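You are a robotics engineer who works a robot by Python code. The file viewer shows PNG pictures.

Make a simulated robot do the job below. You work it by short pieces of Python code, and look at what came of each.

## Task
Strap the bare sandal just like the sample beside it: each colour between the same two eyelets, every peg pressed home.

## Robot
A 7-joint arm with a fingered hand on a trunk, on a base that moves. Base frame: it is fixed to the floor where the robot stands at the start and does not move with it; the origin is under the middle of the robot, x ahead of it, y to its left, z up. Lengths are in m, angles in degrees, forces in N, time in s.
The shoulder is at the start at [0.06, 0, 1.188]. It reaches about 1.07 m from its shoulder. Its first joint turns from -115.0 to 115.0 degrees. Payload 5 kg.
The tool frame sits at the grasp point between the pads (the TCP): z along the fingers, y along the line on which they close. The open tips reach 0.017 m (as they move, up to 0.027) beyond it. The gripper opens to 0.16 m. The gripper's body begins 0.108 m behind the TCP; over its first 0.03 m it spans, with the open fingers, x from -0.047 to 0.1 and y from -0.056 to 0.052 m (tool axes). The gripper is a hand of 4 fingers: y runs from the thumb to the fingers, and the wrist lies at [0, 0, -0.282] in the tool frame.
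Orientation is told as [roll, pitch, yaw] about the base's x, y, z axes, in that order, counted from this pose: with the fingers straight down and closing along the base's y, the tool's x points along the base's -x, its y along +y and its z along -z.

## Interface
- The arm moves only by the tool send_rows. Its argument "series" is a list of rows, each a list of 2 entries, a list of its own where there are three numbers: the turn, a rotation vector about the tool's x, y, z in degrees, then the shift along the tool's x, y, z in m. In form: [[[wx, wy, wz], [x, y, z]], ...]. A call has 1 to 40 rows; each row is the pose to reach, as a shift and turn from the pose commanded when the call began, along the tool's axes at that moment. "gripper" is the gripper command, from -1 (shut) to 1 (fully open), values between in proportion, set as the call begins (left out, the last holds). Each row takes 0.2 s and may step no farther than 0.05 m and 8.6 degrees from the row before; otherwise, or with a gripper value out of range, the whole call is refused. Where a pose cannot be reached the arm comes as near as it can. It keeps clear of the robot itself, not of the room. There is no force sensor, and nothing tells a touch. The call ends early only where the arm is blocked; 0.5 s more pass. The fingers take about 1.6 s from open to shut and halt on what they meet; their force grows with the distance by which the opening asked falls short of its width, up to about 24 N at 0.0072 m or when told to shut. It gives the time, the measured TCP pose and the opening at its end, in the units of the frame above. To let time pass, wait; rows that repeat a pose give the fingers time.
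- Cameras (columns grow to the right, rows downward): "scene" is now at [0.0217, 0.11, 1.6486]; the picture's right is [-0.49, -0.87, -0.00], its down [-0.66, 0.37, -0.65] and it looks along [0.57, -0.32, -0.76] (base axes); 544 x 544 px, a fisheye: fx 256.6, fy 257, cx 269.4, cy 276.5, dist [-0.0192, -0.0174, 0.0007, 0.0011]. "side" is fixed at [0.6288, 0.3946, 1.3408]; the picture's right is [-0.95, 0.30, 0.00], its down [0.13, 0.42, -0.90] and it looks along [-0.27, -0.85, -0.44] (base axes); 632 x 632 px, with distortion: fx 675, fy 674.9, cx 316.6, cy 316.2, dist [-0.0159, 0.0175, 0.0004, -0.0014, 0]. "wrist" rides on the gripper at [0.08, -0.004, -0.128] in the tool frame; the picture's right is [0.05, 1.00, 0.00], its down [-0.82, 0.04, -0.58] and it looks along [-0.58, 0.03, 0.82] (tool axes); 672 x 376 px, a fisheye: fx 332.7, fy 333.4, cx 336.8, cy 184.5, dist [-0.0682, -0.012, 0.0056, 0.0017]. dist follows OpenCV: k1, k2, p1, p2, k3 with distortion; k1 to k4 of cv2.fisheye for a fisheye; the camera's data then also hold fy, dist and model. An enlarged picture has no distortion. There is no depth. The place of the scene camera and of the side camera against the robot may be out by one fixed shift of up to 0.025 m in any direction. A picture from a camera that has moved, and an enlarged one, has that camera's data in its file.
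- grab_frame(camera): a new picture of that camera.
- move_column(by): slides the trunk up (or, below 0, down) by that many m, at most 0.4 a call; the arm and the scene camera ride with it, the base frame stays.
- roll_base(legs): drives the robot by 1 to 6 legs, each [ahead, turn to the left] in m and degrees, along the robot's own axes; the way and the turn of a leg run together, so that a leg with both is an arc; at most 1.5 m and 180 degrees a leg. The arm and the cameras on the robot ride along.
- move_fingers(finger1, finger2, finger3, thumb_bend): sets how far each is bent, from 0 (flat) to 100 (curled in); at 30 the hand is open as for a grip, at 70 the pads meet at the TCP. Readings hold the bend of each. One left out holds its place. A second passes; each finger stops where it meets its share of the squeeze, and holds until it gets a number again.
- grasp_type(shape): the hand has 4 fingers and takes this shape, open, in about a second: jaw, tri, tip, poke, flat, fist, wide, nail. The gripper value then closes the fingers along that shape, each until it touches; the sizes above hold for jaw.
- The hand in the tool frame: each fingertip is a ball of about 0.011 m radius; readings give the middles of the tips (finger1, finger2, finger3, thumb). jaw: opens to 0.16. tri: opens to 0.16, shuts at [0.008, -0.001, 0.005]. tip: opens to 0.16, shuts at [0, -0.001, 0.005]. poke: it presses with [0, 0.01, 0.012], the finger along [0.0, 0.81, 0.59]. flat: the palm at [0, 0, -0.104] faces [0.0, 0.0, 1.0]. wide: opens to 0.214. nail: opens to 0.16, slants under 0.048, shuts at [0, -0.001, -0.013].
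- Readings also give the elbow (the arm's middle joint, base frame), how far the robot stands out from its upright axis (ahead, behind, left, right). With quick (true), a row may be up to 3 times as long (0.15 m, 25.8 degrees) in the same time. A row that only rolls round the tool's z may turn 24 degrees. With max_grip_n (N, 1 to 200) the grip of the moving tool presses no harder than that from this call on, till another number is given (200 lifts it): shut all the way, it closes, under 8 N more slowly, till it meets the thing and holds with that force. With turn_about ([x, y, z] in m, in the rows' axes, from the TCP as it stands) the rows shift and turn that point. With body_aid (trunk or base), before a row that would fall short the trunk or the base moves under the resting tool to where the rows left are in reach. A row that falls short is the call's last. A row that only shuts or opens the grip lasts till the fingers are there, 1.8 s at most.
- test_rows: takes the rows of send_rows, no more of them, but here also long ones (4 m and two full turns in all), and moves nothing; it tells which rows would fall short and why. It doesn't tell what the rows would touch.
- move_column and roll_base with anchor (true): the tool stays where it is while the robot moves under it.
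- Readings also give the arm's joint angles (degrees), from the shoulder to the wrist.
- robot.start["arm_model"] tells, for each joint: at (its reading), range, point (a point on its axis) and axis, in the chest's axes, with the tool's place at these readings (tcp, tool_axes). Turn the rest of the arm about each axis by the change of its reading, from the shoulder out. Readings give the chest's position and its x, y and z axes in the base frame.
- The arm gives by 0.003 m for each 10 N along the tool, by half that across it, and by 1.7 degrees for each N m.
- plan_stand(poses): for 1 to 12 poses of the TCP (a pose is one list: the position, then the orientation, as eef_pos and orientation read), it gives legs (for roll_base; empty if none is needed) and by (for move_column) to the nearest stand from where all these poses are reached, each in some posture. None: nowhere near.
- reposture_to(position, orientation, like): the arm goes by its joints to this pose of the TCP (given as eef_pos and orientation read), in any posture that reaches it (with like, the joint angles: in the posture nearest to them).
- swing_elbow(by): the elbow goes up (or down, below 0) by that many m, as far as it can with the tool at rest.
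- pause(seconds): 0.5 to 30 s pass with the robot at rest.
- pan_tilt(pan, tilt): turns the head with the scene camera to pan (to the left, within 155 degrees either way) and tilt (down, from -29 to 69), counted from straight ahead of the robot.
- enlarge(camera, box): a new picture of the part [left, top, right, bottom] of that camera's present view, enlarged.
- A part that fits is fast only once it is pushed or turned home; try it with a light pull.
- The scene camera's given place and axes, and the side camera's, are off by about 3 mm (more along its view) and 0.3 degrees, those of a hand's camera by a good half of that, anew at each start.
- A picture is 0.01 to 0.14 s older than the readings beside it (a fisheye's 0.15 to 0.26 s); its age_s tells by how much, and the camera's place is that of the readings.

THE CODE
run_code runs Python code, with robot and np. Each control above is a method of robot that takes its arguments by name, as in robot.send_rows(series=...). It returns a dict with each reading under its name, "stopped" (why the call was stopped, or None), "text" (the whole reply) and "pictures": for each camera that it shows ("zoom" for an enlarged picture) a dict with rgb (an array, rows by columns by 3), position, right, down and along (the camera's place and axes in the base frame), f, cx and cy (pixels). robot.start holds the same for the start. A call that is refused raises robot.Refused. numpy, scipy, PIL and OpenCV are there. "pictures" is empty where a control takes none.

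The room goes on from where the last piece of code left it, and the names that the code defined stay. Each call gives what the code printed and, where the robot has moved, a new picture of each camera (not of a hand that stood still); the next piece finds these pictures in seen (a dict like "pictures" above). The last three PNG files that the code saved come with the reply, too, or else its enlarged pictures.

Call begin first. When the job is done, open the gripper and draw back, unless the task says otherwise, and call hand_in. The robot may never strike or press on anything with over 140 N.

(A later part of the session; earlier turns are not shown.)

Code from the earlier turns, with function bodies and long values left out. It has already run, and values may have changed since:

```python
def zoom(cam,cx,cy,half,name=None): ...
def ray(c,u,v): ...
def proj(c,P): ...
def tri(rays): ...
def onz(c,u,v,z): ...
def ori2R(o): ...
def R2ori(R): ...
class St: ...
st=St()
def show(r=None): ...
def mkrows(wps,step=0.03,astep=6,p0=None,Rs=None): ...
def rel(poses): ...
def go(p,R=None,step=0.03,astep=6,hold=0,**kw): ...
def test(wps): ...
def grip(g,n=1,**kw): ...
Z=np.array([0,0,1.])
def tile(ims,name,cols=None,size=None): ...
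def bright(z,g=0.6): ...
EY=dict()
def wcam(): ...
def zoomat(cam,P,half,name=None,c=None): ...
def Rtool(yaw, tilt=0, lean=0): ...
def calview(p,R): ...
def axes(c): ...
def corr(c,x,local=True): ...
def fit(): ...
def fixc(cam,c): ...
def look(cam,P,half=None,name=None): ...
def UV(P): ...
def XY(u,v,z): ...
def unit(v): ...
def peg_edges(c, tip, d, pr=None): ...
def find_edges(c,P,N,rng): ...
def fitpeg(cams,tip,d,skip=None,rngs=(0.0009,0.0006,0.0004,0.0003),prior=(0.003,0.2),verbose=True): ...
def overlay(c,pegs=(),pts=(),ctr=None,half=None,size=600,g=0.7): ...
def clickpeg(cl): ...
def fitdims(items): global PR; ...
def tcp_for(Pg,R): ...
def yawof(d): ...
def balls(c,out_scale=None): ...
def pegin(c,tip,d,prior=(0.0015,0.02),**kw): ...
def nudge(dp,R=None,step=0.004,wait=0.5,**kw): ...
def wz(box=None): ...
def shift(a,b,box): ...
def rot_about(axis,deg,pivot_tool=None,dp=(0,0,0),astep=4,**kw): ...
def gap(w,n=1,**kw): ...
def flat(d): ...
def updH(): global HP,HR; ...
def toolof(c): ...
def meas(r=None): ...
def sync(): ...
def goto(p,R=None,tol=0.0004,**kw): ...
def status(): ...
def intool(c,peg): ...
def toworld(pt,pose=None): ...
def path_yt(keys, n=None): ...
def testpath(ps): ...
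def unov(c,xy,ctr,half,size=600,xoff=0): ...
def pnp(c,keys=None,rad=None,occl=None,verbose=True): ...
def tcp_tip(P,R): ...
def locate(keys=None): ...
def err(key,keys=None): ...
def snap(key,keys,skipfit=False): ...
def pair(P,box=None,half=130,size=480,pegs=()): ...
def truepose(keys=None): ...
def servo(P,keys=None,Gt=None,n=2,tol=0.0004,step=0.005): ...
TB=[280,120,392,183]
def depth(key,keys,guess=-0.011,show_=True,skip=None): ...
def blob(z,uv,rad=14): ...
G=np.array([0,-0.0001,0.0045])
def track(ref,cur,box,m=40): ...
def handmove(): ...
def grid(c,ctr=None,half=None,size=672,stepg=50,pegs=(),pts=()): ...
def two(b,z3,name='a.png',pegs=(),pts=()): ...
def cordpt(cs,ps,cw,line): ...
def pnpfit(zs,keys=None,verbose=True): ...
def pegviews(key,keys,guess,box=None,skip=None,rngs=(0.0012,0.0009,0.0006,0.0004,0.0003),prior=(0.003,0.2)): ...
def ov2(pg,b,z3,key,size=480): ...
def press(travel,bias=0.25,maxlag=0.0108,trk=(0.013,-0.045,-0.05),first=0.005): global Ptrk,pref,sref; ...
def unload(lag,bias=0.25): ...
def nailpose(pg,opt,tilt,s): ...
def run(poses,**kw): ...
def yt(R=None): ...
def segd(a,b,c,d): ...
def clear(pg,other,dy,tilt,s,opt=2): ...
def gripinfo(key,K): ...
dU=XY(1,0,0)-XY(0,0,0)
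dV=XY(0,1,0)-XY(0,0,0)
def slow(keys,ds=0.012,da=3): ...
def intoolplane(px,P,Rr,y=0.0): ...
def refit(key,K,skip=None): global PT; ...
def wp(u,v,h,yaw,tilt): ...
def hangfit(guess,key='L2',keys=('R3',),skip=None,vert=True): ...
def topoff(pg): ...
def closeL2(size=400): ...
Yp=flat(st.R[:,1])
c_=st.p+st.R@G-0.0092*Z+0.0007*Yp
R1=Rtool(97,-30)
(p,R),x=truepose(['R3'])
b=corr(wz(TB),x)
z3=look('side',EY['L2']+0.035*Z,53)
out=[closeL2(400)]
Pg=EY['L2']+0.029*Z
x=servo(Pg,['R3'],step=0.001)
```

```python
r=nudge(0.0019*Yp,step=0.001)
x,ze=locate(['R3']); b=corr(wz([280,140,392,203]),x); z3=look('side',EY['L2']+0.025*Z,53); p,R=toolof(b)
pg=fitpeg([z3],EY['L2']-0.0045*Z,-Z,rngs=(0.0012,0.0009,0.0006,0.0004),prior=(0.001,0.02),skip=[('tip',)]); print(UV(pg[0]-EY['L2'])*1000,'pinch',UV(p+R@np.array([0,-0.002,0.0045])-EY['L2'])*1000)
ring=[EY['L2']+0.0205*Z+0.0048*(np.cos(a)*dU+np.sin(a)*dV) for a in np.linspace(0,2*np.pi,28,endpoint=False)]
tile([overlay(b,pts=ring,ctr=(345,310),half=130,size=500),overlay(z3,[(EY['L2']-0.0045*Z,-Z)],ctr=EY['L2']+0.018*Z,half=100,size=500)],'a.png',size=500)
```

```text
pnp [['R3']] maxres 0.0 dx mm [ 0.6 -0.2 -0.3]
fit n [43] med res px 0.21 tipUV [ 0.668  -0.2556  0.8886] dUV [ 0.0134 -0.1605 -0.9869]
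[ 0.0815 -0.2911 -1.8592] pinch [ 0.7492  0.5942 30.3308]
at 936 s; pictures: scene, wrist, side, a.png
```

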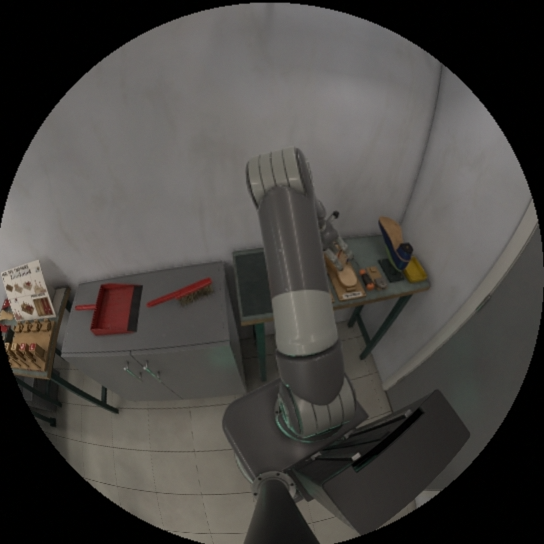

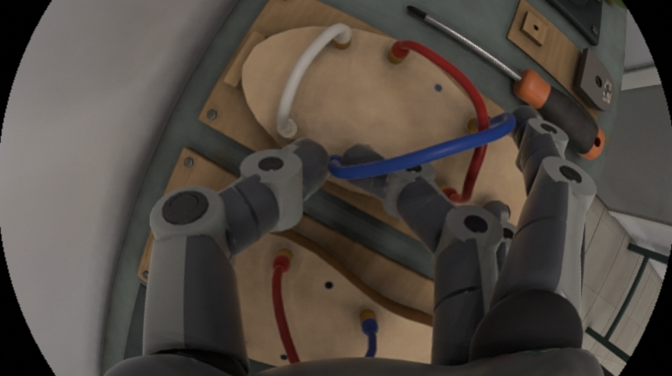

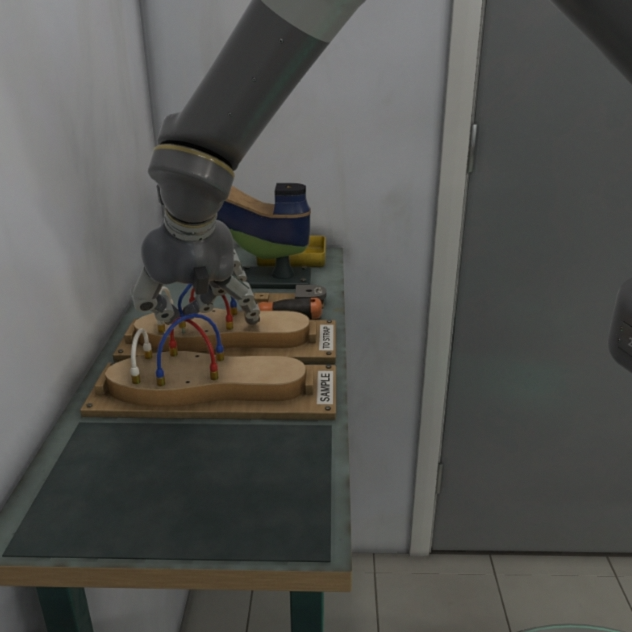

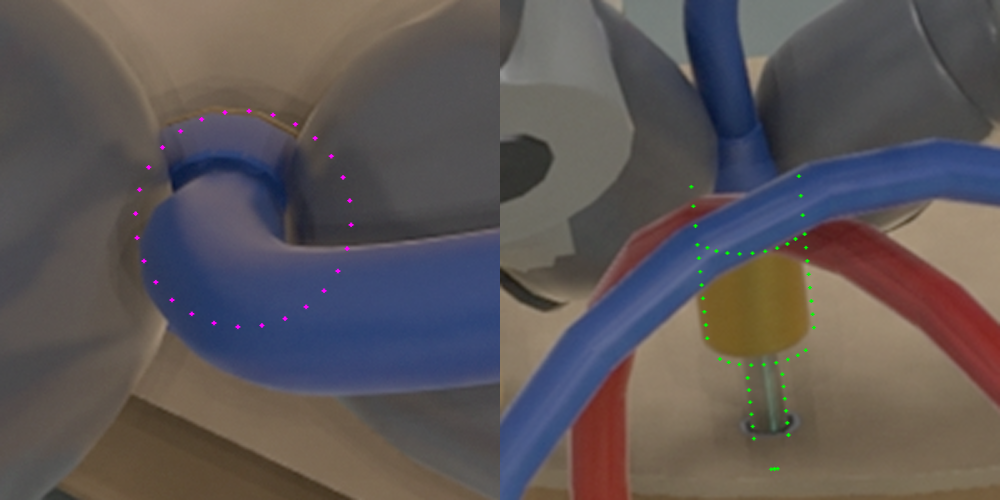

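```python
r=nudge(0.0006*Yp,step=0.001)
r=grip(-1,1,max_grip_n=200); r=robot.pause(seconds=0.5); print(r['bend'],r['finger_gap'])
for k in range(3):
    r=robot.move_fingers(finger1=0,finger3=0); st.last=r; print(r['bend'])
    if r['bend'][2]<=6: break
status(); F=flat(st.R[:,2])
def vw(d):
    x,ze=locate(['R3']); b=corr(wz([280,140,392,203]),x); z3=look('side',EY['L2']+0.025*Z,53)
    ring=[EY['L2']+(0.025-d)*Z+0.0048*(np.cos(a)*dU+np.sin(a)*dV) for a in np.linspace(0,2*np.pi,28,endpoint=False)]
    return np.vstack([overlay(b,pts=ring,ctr=(345,310),half=130,size=380),overlay(z3,[(EY['L2']-d*Z,-Z)],ctr=EY['L2']+0.018*Z,half=100,size=380)])
out=[vw(0.0037)]
r=nudge(-0.0025*Z+0.0003*F,step=0.001); out.append(vw(0.005))
r=nudge(-0.002*Z+0.0002*F,step=0.001); out.append(vw(0.0065)); status()
tile(out,'a.png',size=760)
```

```text
[27.0, 70.0, 27.0, 68.0] 0.0065
[5.0, 70.0, 4.0, 68.0]
UV [ 0.665  -0.2528  0.9237] lag mm [-0.7 -1.8  1. ] ori [-0.1 30.3 97.1] gap 0.1262 bend [5.0, 70.0, 4.0, 68.0] tips [0.0002, 0.0109, 0.0053] [0.0003, -0.0149, 0.0034]
pnp [['R3']] maxres 0.0 dx mm [ 0.9 -1.1 -0.7]
pnp [['R3']] maxres 0.0 dx mm [ 0.6 -0.3 -0.3]
pnp [['R3']] maxres 0.0 dx mm [-0.  -0.8 -0.2]
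UV [ 0.6648 -0.2534  0.9219] lag mm [-0.3 -1.5 -1.7] ori [-0.2 30.4 96.9] gap 0.13 bend [1.0, 70.0, 0.0, 68.0] tips [0.0002, 0.0109, 0.0053] [0.0003, -0.0149, 0.0034]
at 942 s; pictures: scene, wrist, side, a.png
```

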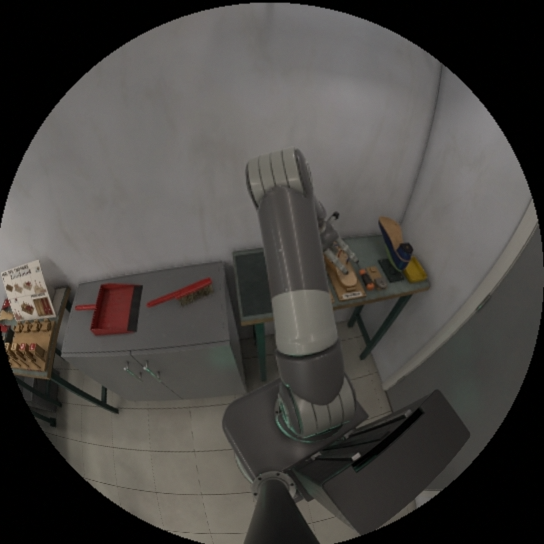

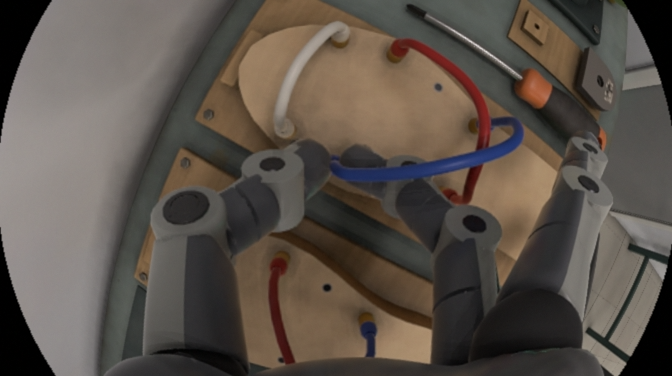

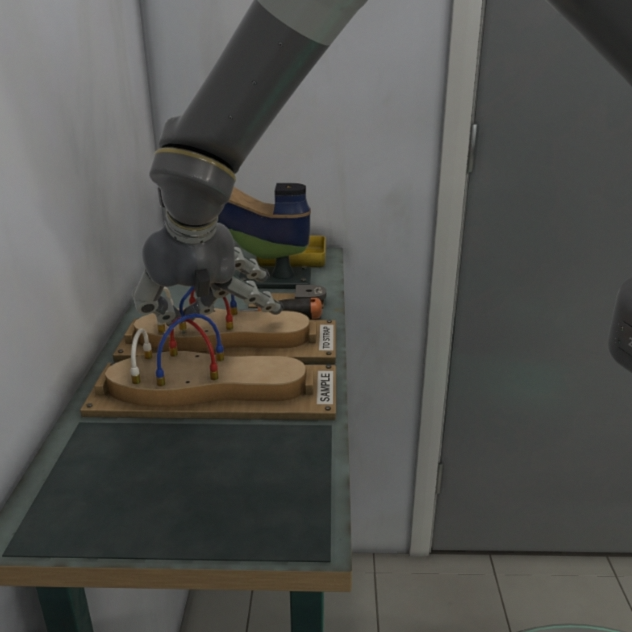

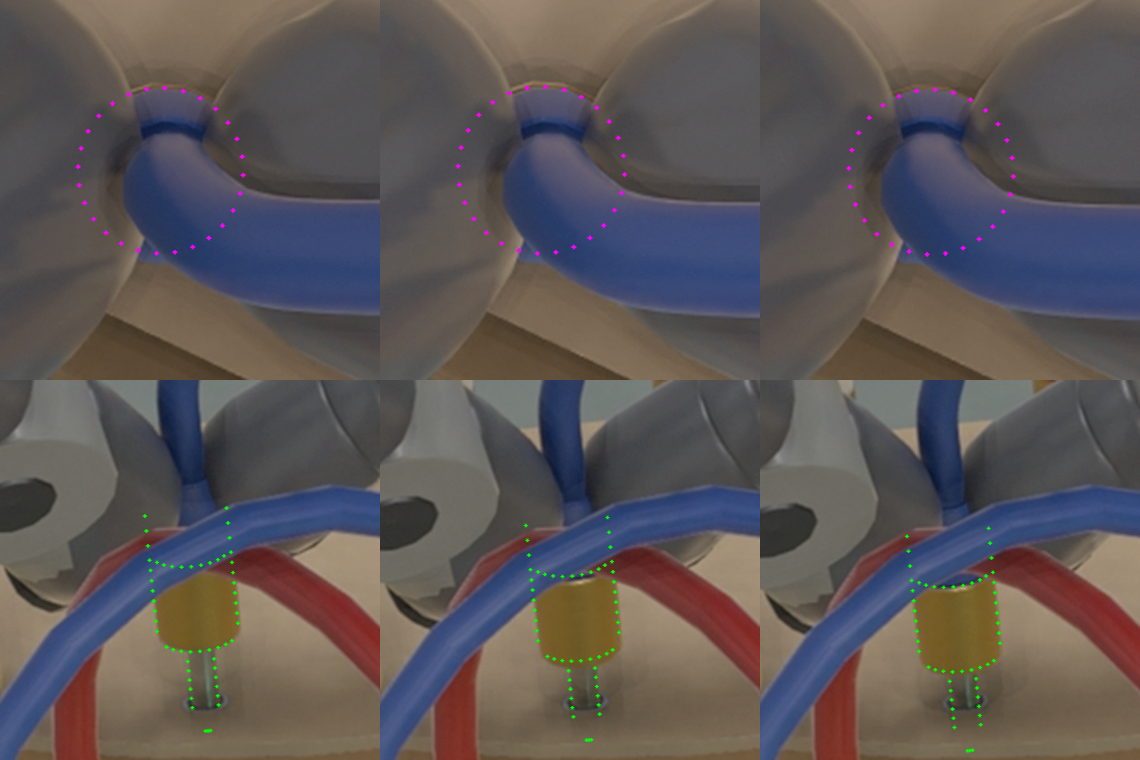

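```python
status()
vw(0.0065)
```

```text
UV [ 0.6648 -0.2534  0.9219] lag mm [-0.3 -1.5 -1.7] ori [-0.2 30.4 96.9] gap 0.13 bend [1.0, 70.0, 0.0, 68.0] tips [0.0002, 0.0109, 0.0053] [0.0003, -0.0149, 0.0034]
pnp [['R3']] maxres 0.0 dx mm [-0.  -0.8 -0.2]
at 942 s; pictures: 2675_zoom.png, 2676_zoom.png, 2678_zoom.png
```

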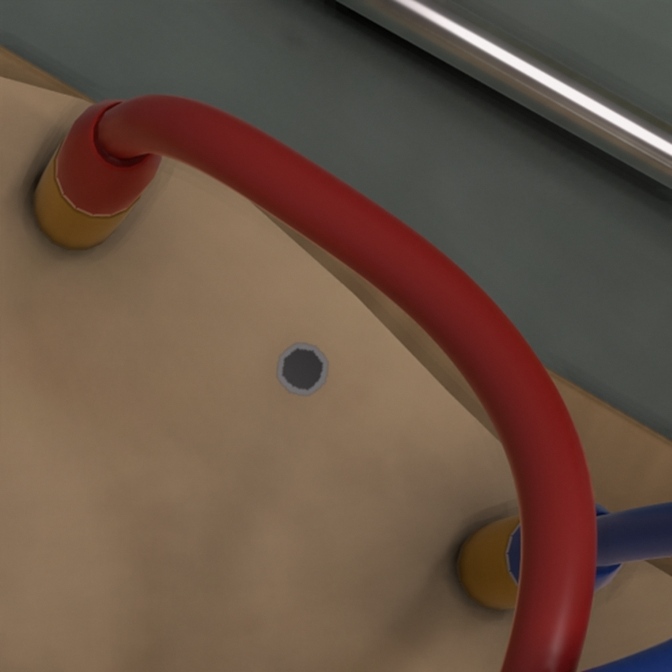

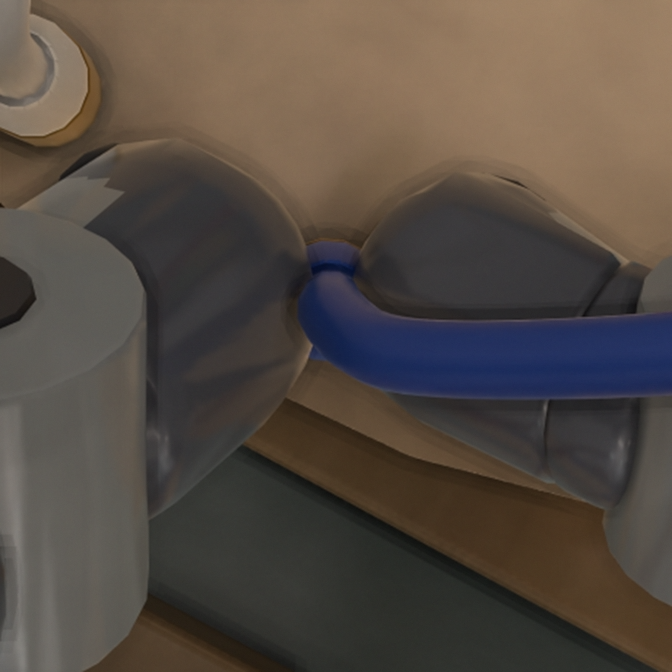

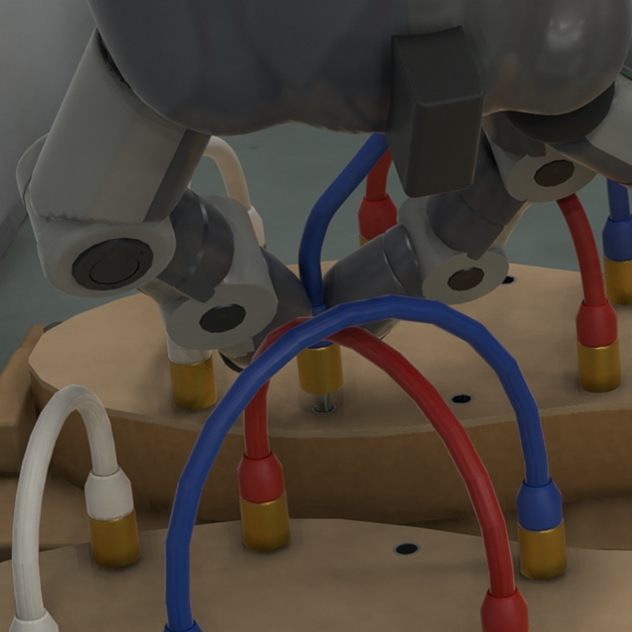

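```python
def sideL2(size=380):
    z3=look('side',EY['L2']+0.025*Z,53)
    return overlay(z3,ctr=EY['L2']+0.014*Z,half=85,size=size)
p,R=meas(); Ptrk=p+R@np.array((0.013,-0.045,-0.05)); sref=look('side',Pg,53); pref=st.p.copy()
ims=[sideL2()]
for i in range(3):
    r=nudge(-0.0015*Z+0.0002*F,step=0.001)
    print(r['stopped']); handmove(); ims.append(sideL2())
status()
tile(ims,'b.png',size=380)
```

```text
None
cmd mm [ 0.1 -0.2 -1.5] seen (u,z) mm [-0.11 -1.  ] 0.95 ori [-0.2, 30.5, 97.0] gap 0.13
None
cmd mm [ 0.2 -0.4 -3. ] seen (u,z) mm [ 0.06 -1.56] 0.95 ori [-0.2, 30.5, 97.0] gap 0.1299
None
cmd mm [ 0.3 -0.5 -4.5] seen (u,z) mm [ 0.17 -1.96] 0.95 ori [-0.2, 30.5, 97.0] gap 0.1299
UV [ 0.6661 -0.2529  0.9178] lag mm [-1.3 -2.6 -2.1] ori [-0.3 30.4 96.9] gap 0.1299 bend [1.0, 70.0, 0.0, 68.0] tips [0.0002, 0.0109, 0.0053] [0.0003, -0.0149, 0.0034]
at 945 s; pictures: scene, wrist, side, b.png
```

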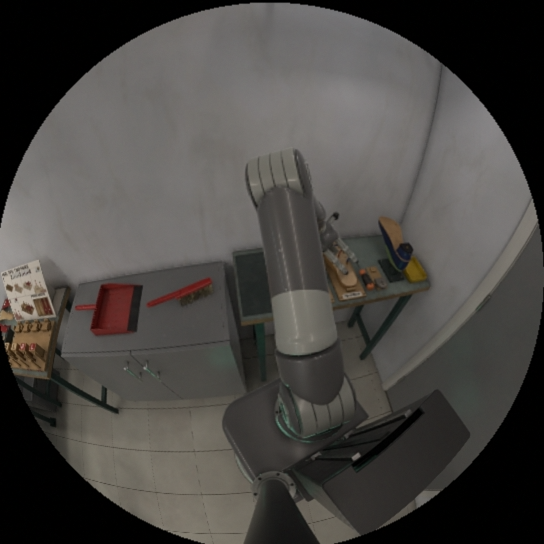

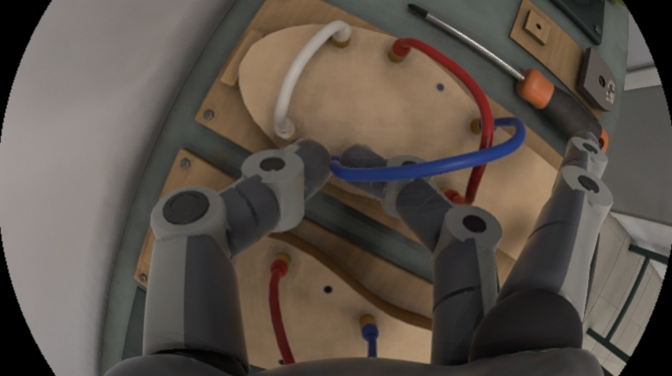

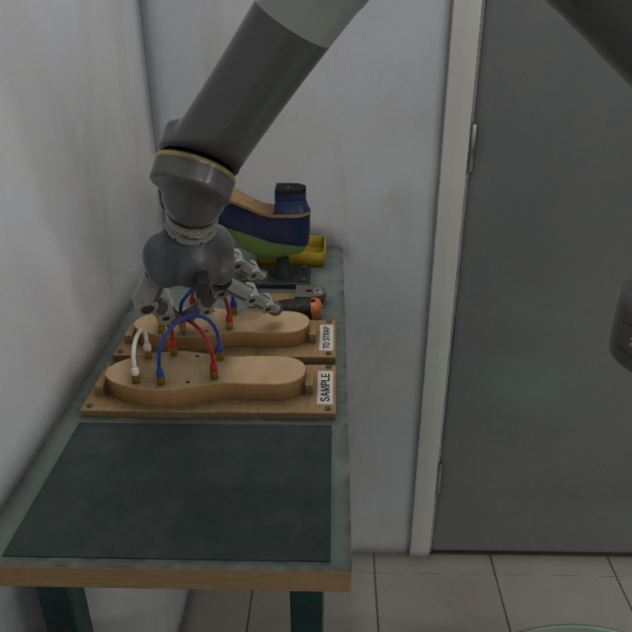

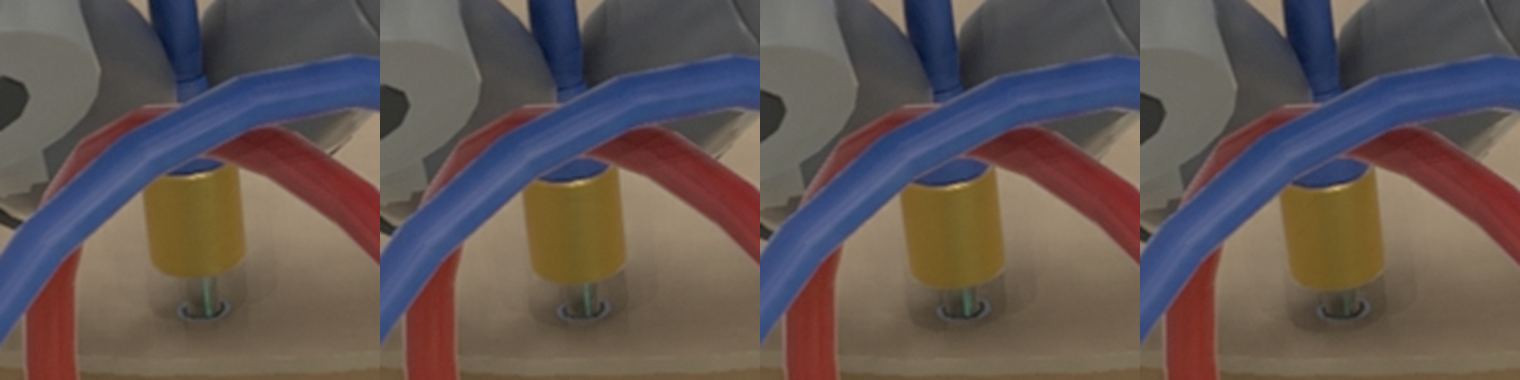

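```python
ims=[]
prev=-1.96
for i in range(3):
    r=nudge(-0.0015*Z+0.0002*F-0.0002*dU,step=0.001)
    print(r['stopped']); m=handmove(); ims.append(sideL2())
    if prev-m[1]>2.0: break
    prev=m[1]
status()
tile(ims,'b.png',size=380)
```

```text
None
cmd mm [ 0.2 -0.7 -6. ] seen (u,z) mm [-0.63 -2.8 ] 0.95 ori [-0.3, 30.5, 97.0] gap 0.1299
None
cmd mm [ 0.  -0.9 -7.5] seen (u,z) mm [-0.06 -3.36] 0.95 ori [-0.3, 30.5, 97.0] gap 0.1299
None
cmd mm [-0.1 -1.1 -9. ] seen (u,z) mm [-0.77 -5.88] 0.95 ori [-0.3, 30.4, 97.0] gap 0.1299
UV [ 0.6654 -0.2542  0.9141] lag mm [-0.9 -1.9 -2.9] ori [-0.2 30.5 97. ] gap 0.1299 bend [1.0, 70.0, 0.0, 68.0] tips [0.0002, 0.0109, 0.0053] [0.0003, -0.0149, 0.0034]
at 949 s; pictures: scene, wrist, side, b.png
```

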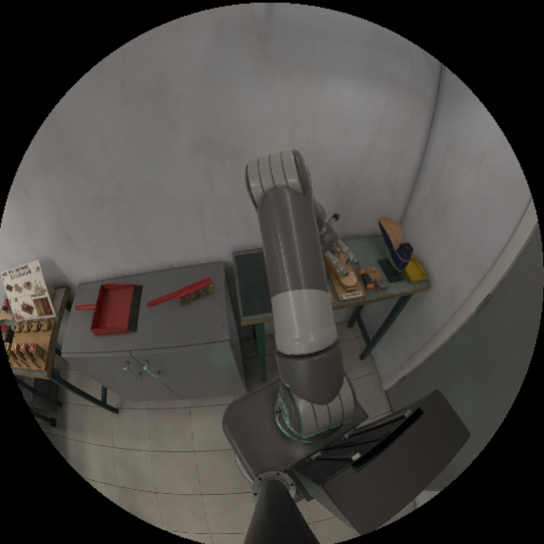

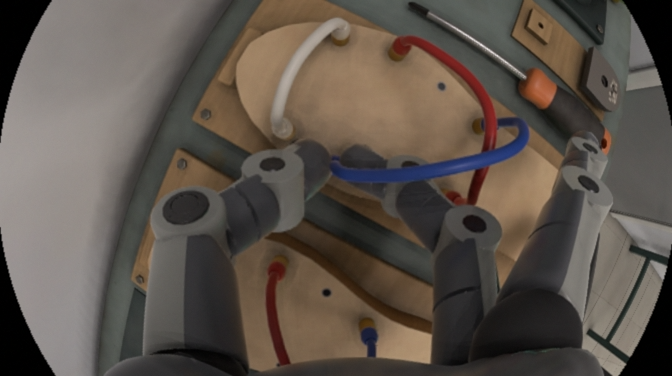

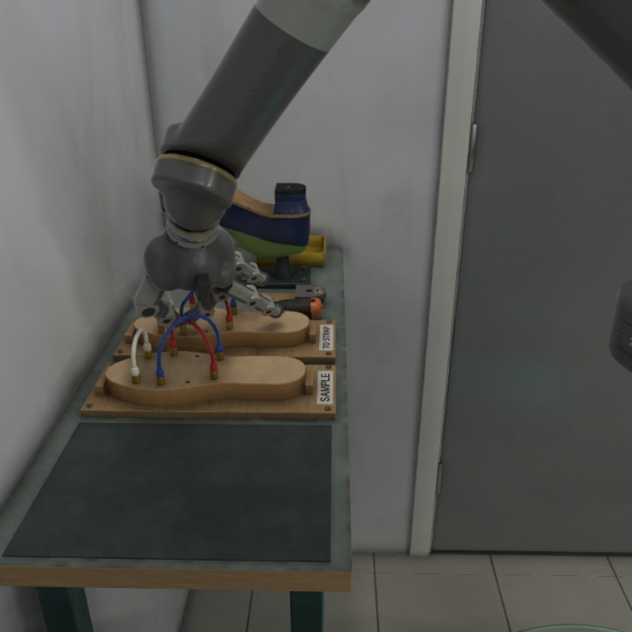

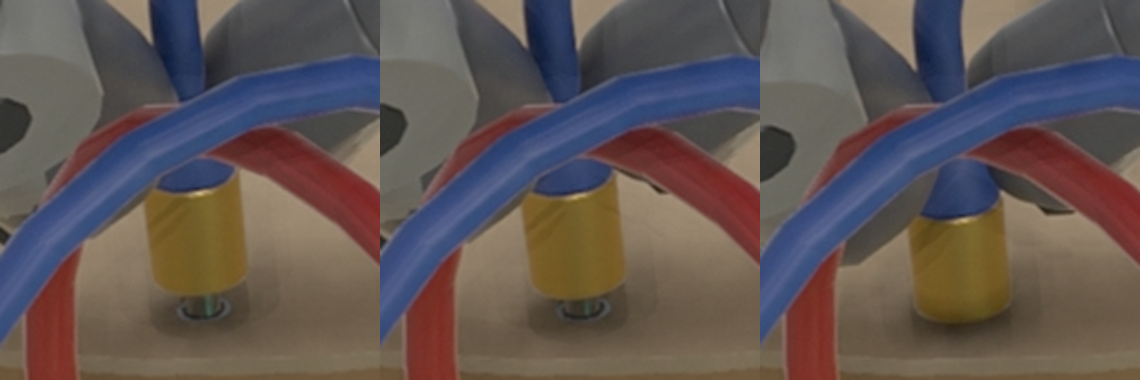

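```python
ims=[]
for i in range(2):
    r=nudge(-0.0012*Z+0.0001*F,step=0.001)
    print(r['stopped']); m=handmove(); ims.append(sideL2())
status()
z3=look('side',EY['L2']+0.025*Z,53)
ims.append(overlay(z3,[(EY['L2']-0.0134*Z,-Z)],ctr=EY['L2']+0.014*Z,half=85,size=380))
tile(ims,'b.png',size=380)
```

```text
None
cmd mm [ -0.   -1.2 -10.2] seen (u,z) mm [-0.82 -7.21] 0.95 ori [-0.3, 30.4, 97.1] gap 0.1299
None
cmd mm [  0.   -1.3 -11.4] seen (u,z) mm [-0.65 -7.41] 0.95 ori [-0.4, 30.5, 96.9] gap 0.1298
UV [ 0.6661 -0.2549  0.9132] lag mm [-1.5 -1.3 -4.5] ori [-0.3 30.5 97.1] gap 0.1298 bend [1.0, 70.0, 0.0, 68.0] tips [0.0002, 0.0109, 0.0053] [0.0003, -0.0149, 0.0034]
at 951 s; pictures: scene, wrist, side, b.png
```

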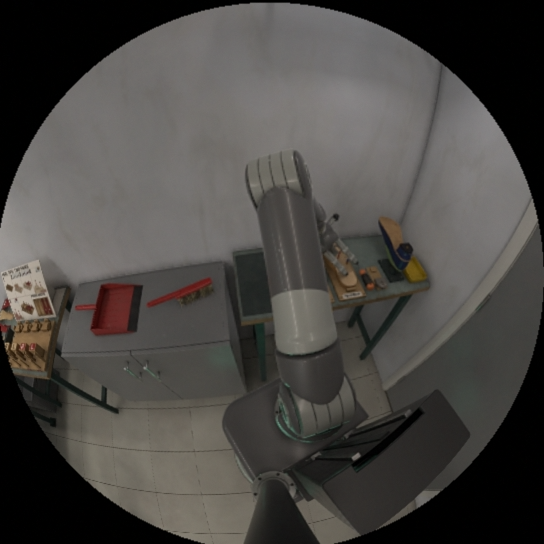

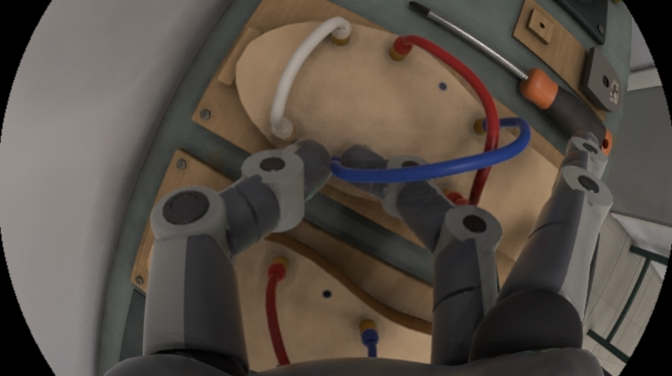

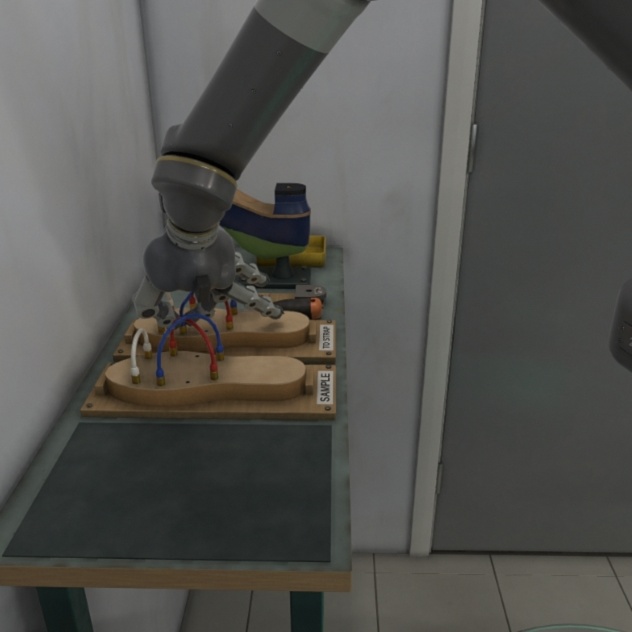

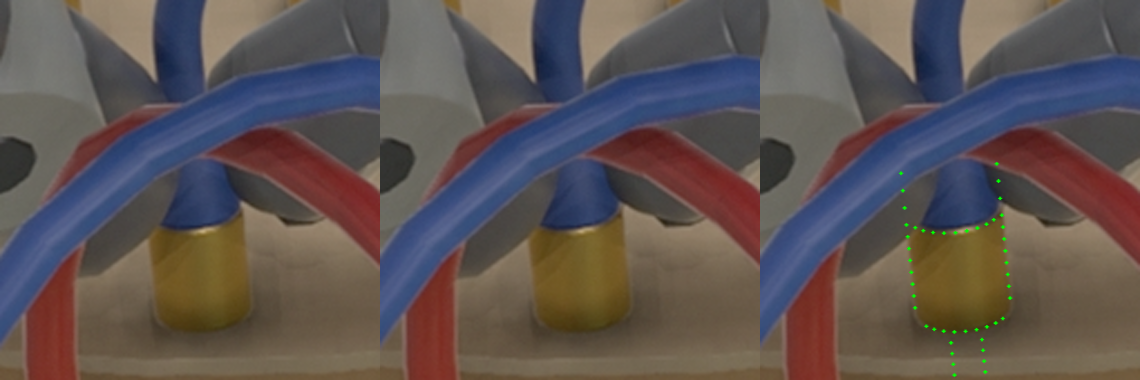

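```python
r=nudge(0.0048*Z-0.0012*F+0.0005*dU,step=0.002); handmove(); status()
r=robot.move_fingers(finger2=66,thumb_bend=66); st.last=r
r=robot.pause(seconds=0.5); st.last=r
handmove(); status()
z=look('side',EY['L2']+0.025*Z,53); w=wz([200,90,550,287])
tile([z,w],'b.png',size=632)
```

```text
cmd mm [-0.  -0.2 -6.6] seen (u,z) mm [-0.63 -7.12] 0.95 ori [0.0, 30.4, 97.1] gap 0.1298
UV [ 0.665  -0.2542  0.9137] lag mm [-0.4 -1.  -0.1] ori [-0.2 30.4 97. ] gap 0.1298 bend [1.0, 70.0, 0.0, 68.0] tips [0.0002, 0.0109, 0.0053] [0.0003, -0.0149, 0.0034]
cmd mm [-0.  -0.2 -6.6] seen (u,z) mm [-0.2  -7.91] 0.95 ori [0.0, 30.3, 97.1] gap 0.1359
UV [ 0.6639 -0.2539  0.9121] lag mm [ 0.6 -1.3  1.5] ori [-0.1 30.4 97. ] gap 0.1359 bend [0.0, 66.0, 0.0, 66.0] tips [0.0006, 0.0191, 0.0064] [0.0001, -0.0191, 0.0031]
at 954 s; pictures: scene, wrist, side, b.png
```

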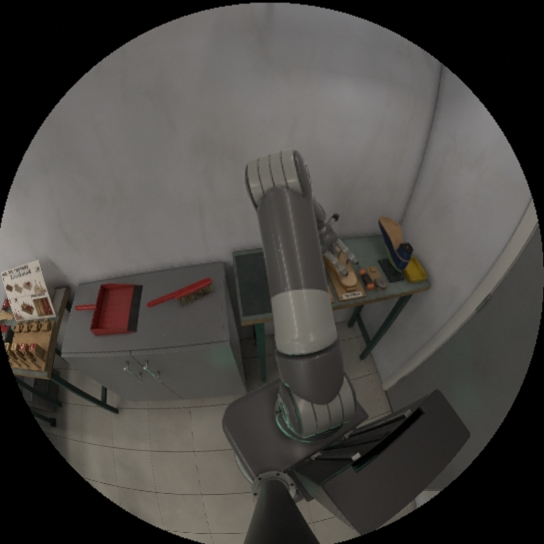

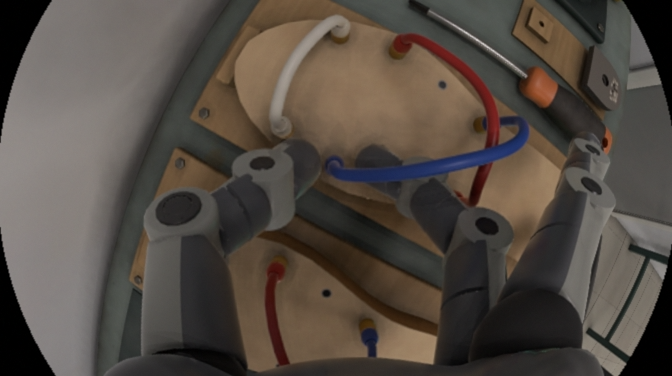

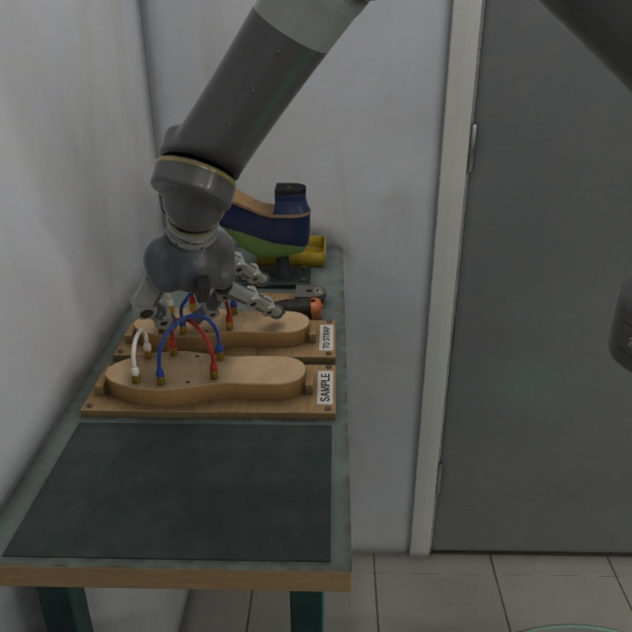

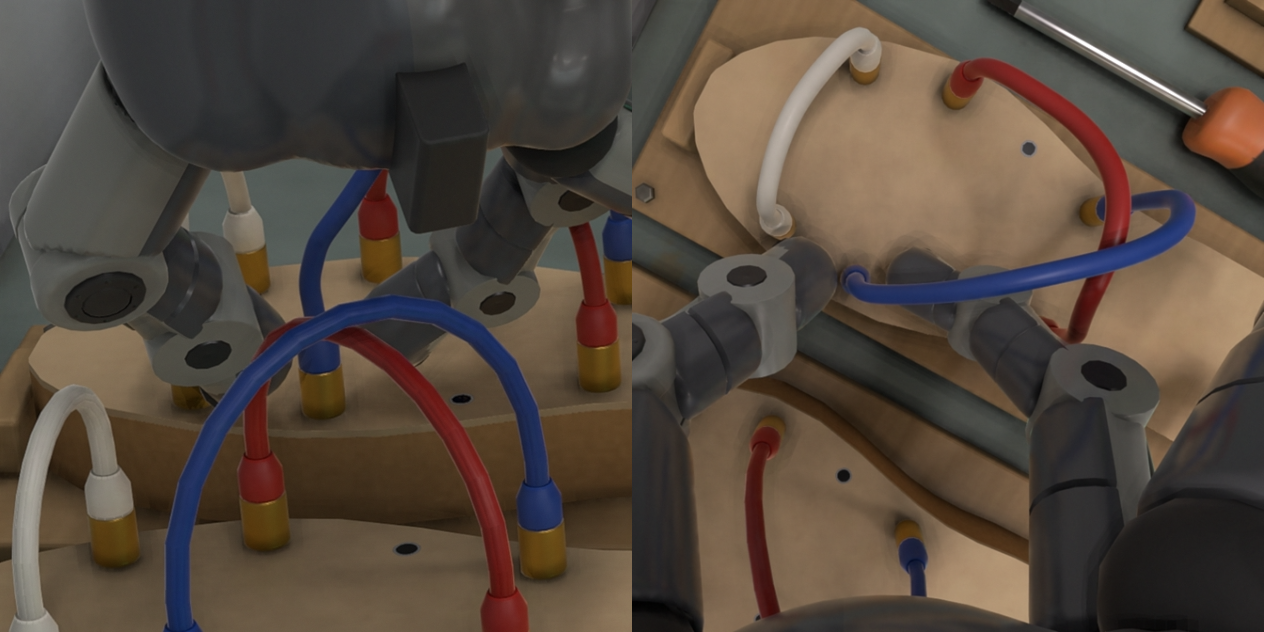

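```python
r=nudge(-0.010*F+0.006*Z,step=0.003); w1=wz([200,90,550,287])
r=nudge(-0.012*F+0.011*Z,step=0.004); status()
z=look('side',EY['L2']+0.035*Z,70); w=wz([200,60,550,257])
tile([w1,w,z],'b.png',size=560)
```

```text
UV [ 0.6557 -0.2348  0.9283] lag mm [-0.7 -0.6  2.3] ori [-0.1 30.3 97.1] gap 0.1359 bend [0.0, 66.0, 0.0, 66.0] tips [0.0006, 0.0191, 0.0064] [0.0001, -0.0191, 0.0031]
at 957 s; pictures: scene, wrist, side, b.png
```

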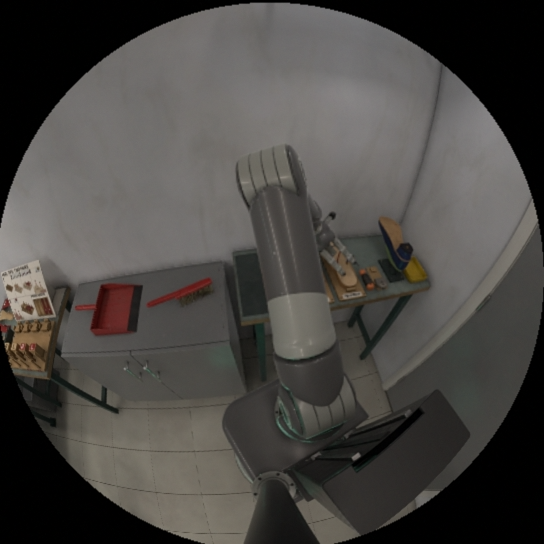

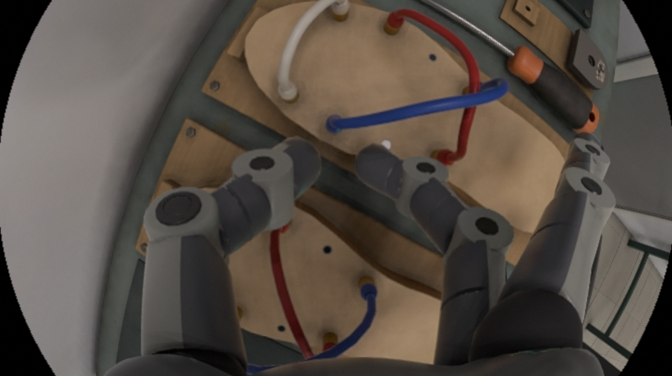

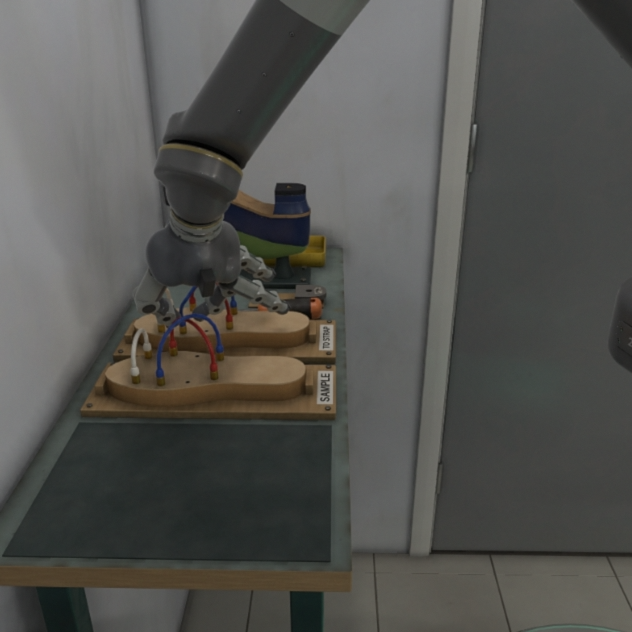

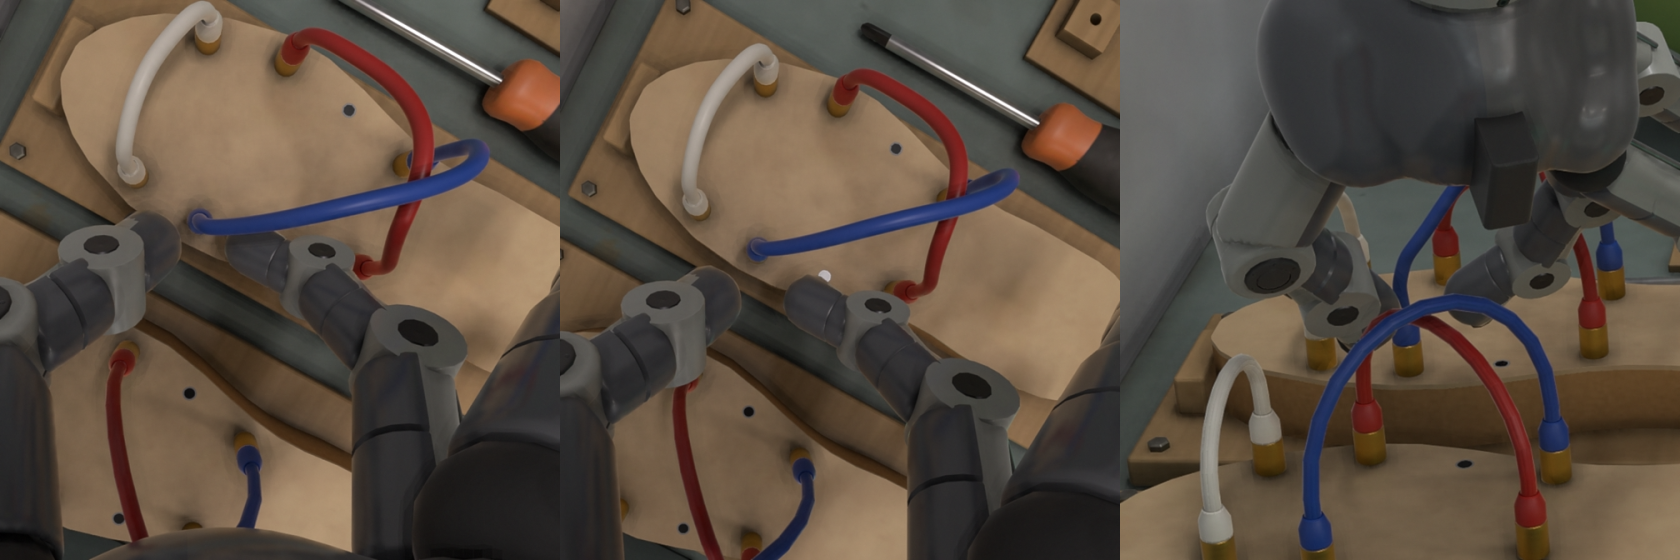

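```python
r=nudge(-0.004*F+0.025*Z,step=0.006)
r=nudge(-0.004*F+0.035*Z,step=0.008); status()
pg,ims=depth('L2',['R3','L3'],guess=-0.0125)
tile(ims,'b.png',size=500)
```

```text
UV [ 0.652  -0.2265  0.9891] lag mm [-0.6 -1.7  1.5] ori [-0.1 30.4 97.1] gap 0.1359 bend [0.0, 66.0, 0.0, 66.0] tips [0.0006, 0.0191, 0.0064] [0.0001, -0.0191, 0.0031]
pnp [['R3', 'L3']] maxres 0.0 dx mm [ 0.7 -0.1 -0.2]
fit n [30, 40] med res px 0.27 tipUV [ 0.6679 -0.2551  0.8769] dUV [-0.0035  0.0083 -1.    ]
tip-eyelet [ -0.0836   0.2105 -13.5472]
at 961 s; pictures: scene, wrist, side, b.png
```

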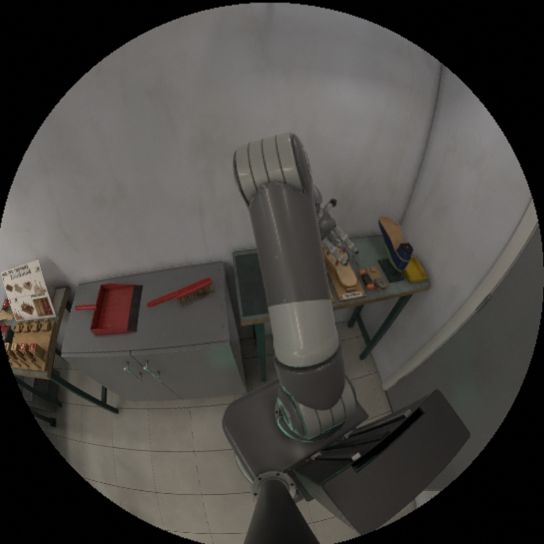

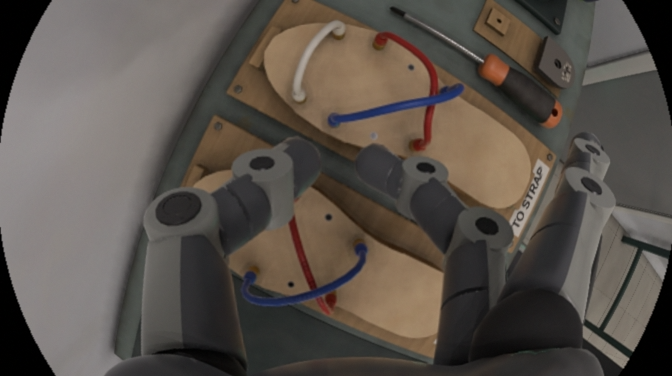

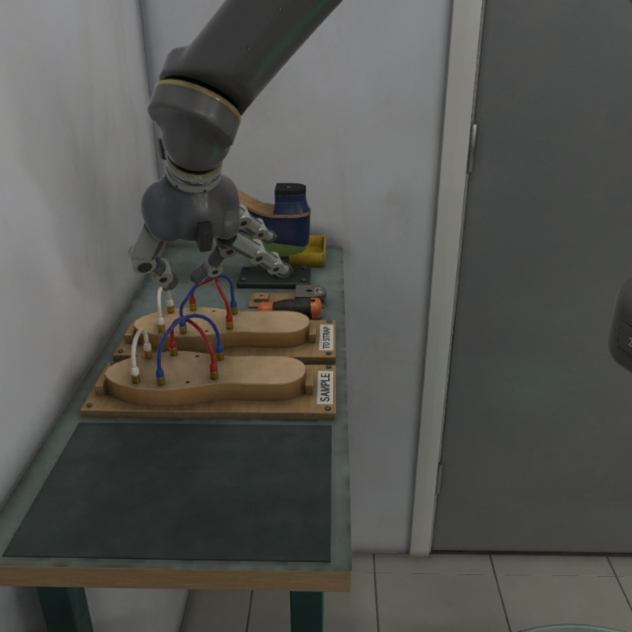

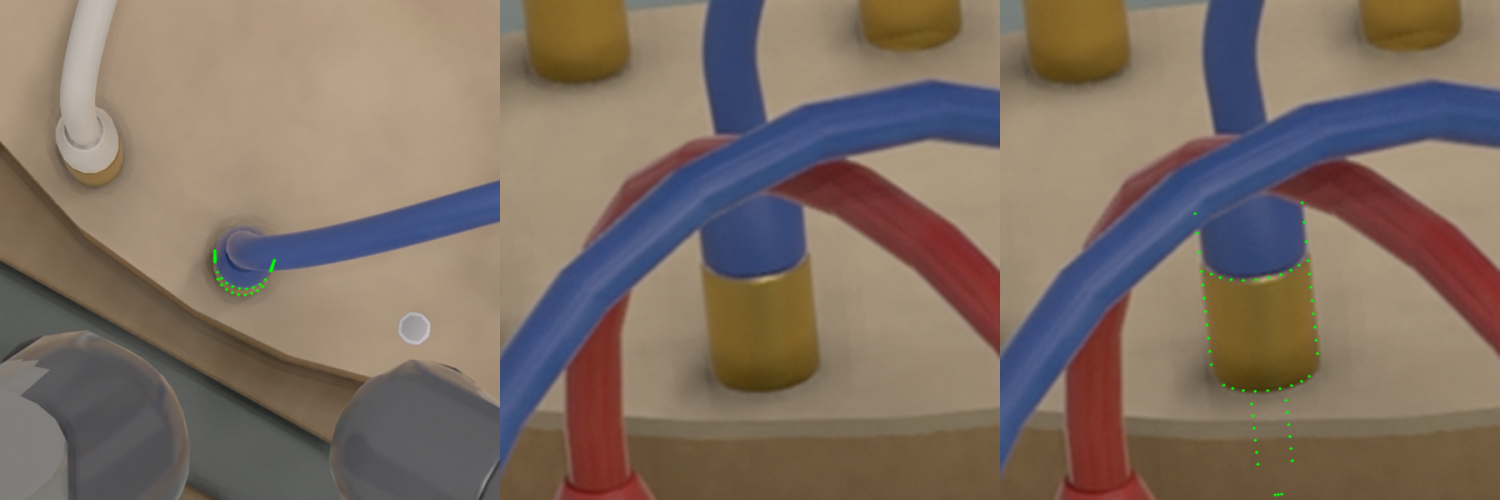

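```python
r=nudge(0.03*Z,step=0.01); status()
ims=[]
for k in ['L1','R1','L2','R2','L4','R4']:
    z3=look('side',EY[k]+0.015*Z,53)
    ims.append(overlay(z3,[(EY[k]-0.0134*Z,-Z)],ctr=EY[k]+0.010*Z,half=80,size=330))
im=np.vstack([np.hstack(ims[:3]),np.hstack(ims[3:])])
from PIL import Image
Image.fromarray(im).save('a.png')
z=look('side',XY(0.64,-0.22,0.91),110); 
Image.fromarray(z['rgb']).save('c.png')
```

```text
UV [ 0.6509 -0.2273  1.0189] lag mm [ 0.5 -0.9  1.7] ori [-0.1 30.3 97.1] gap 0.1359 bend [0.0, 66.0, 0.0, 66.0] tips [0.0006, 0.0191, 0.0064] [0.0001, -0.0191, 0.0031]
at 963 s; pictures: scene, wrist, side, a.png, c.png
```

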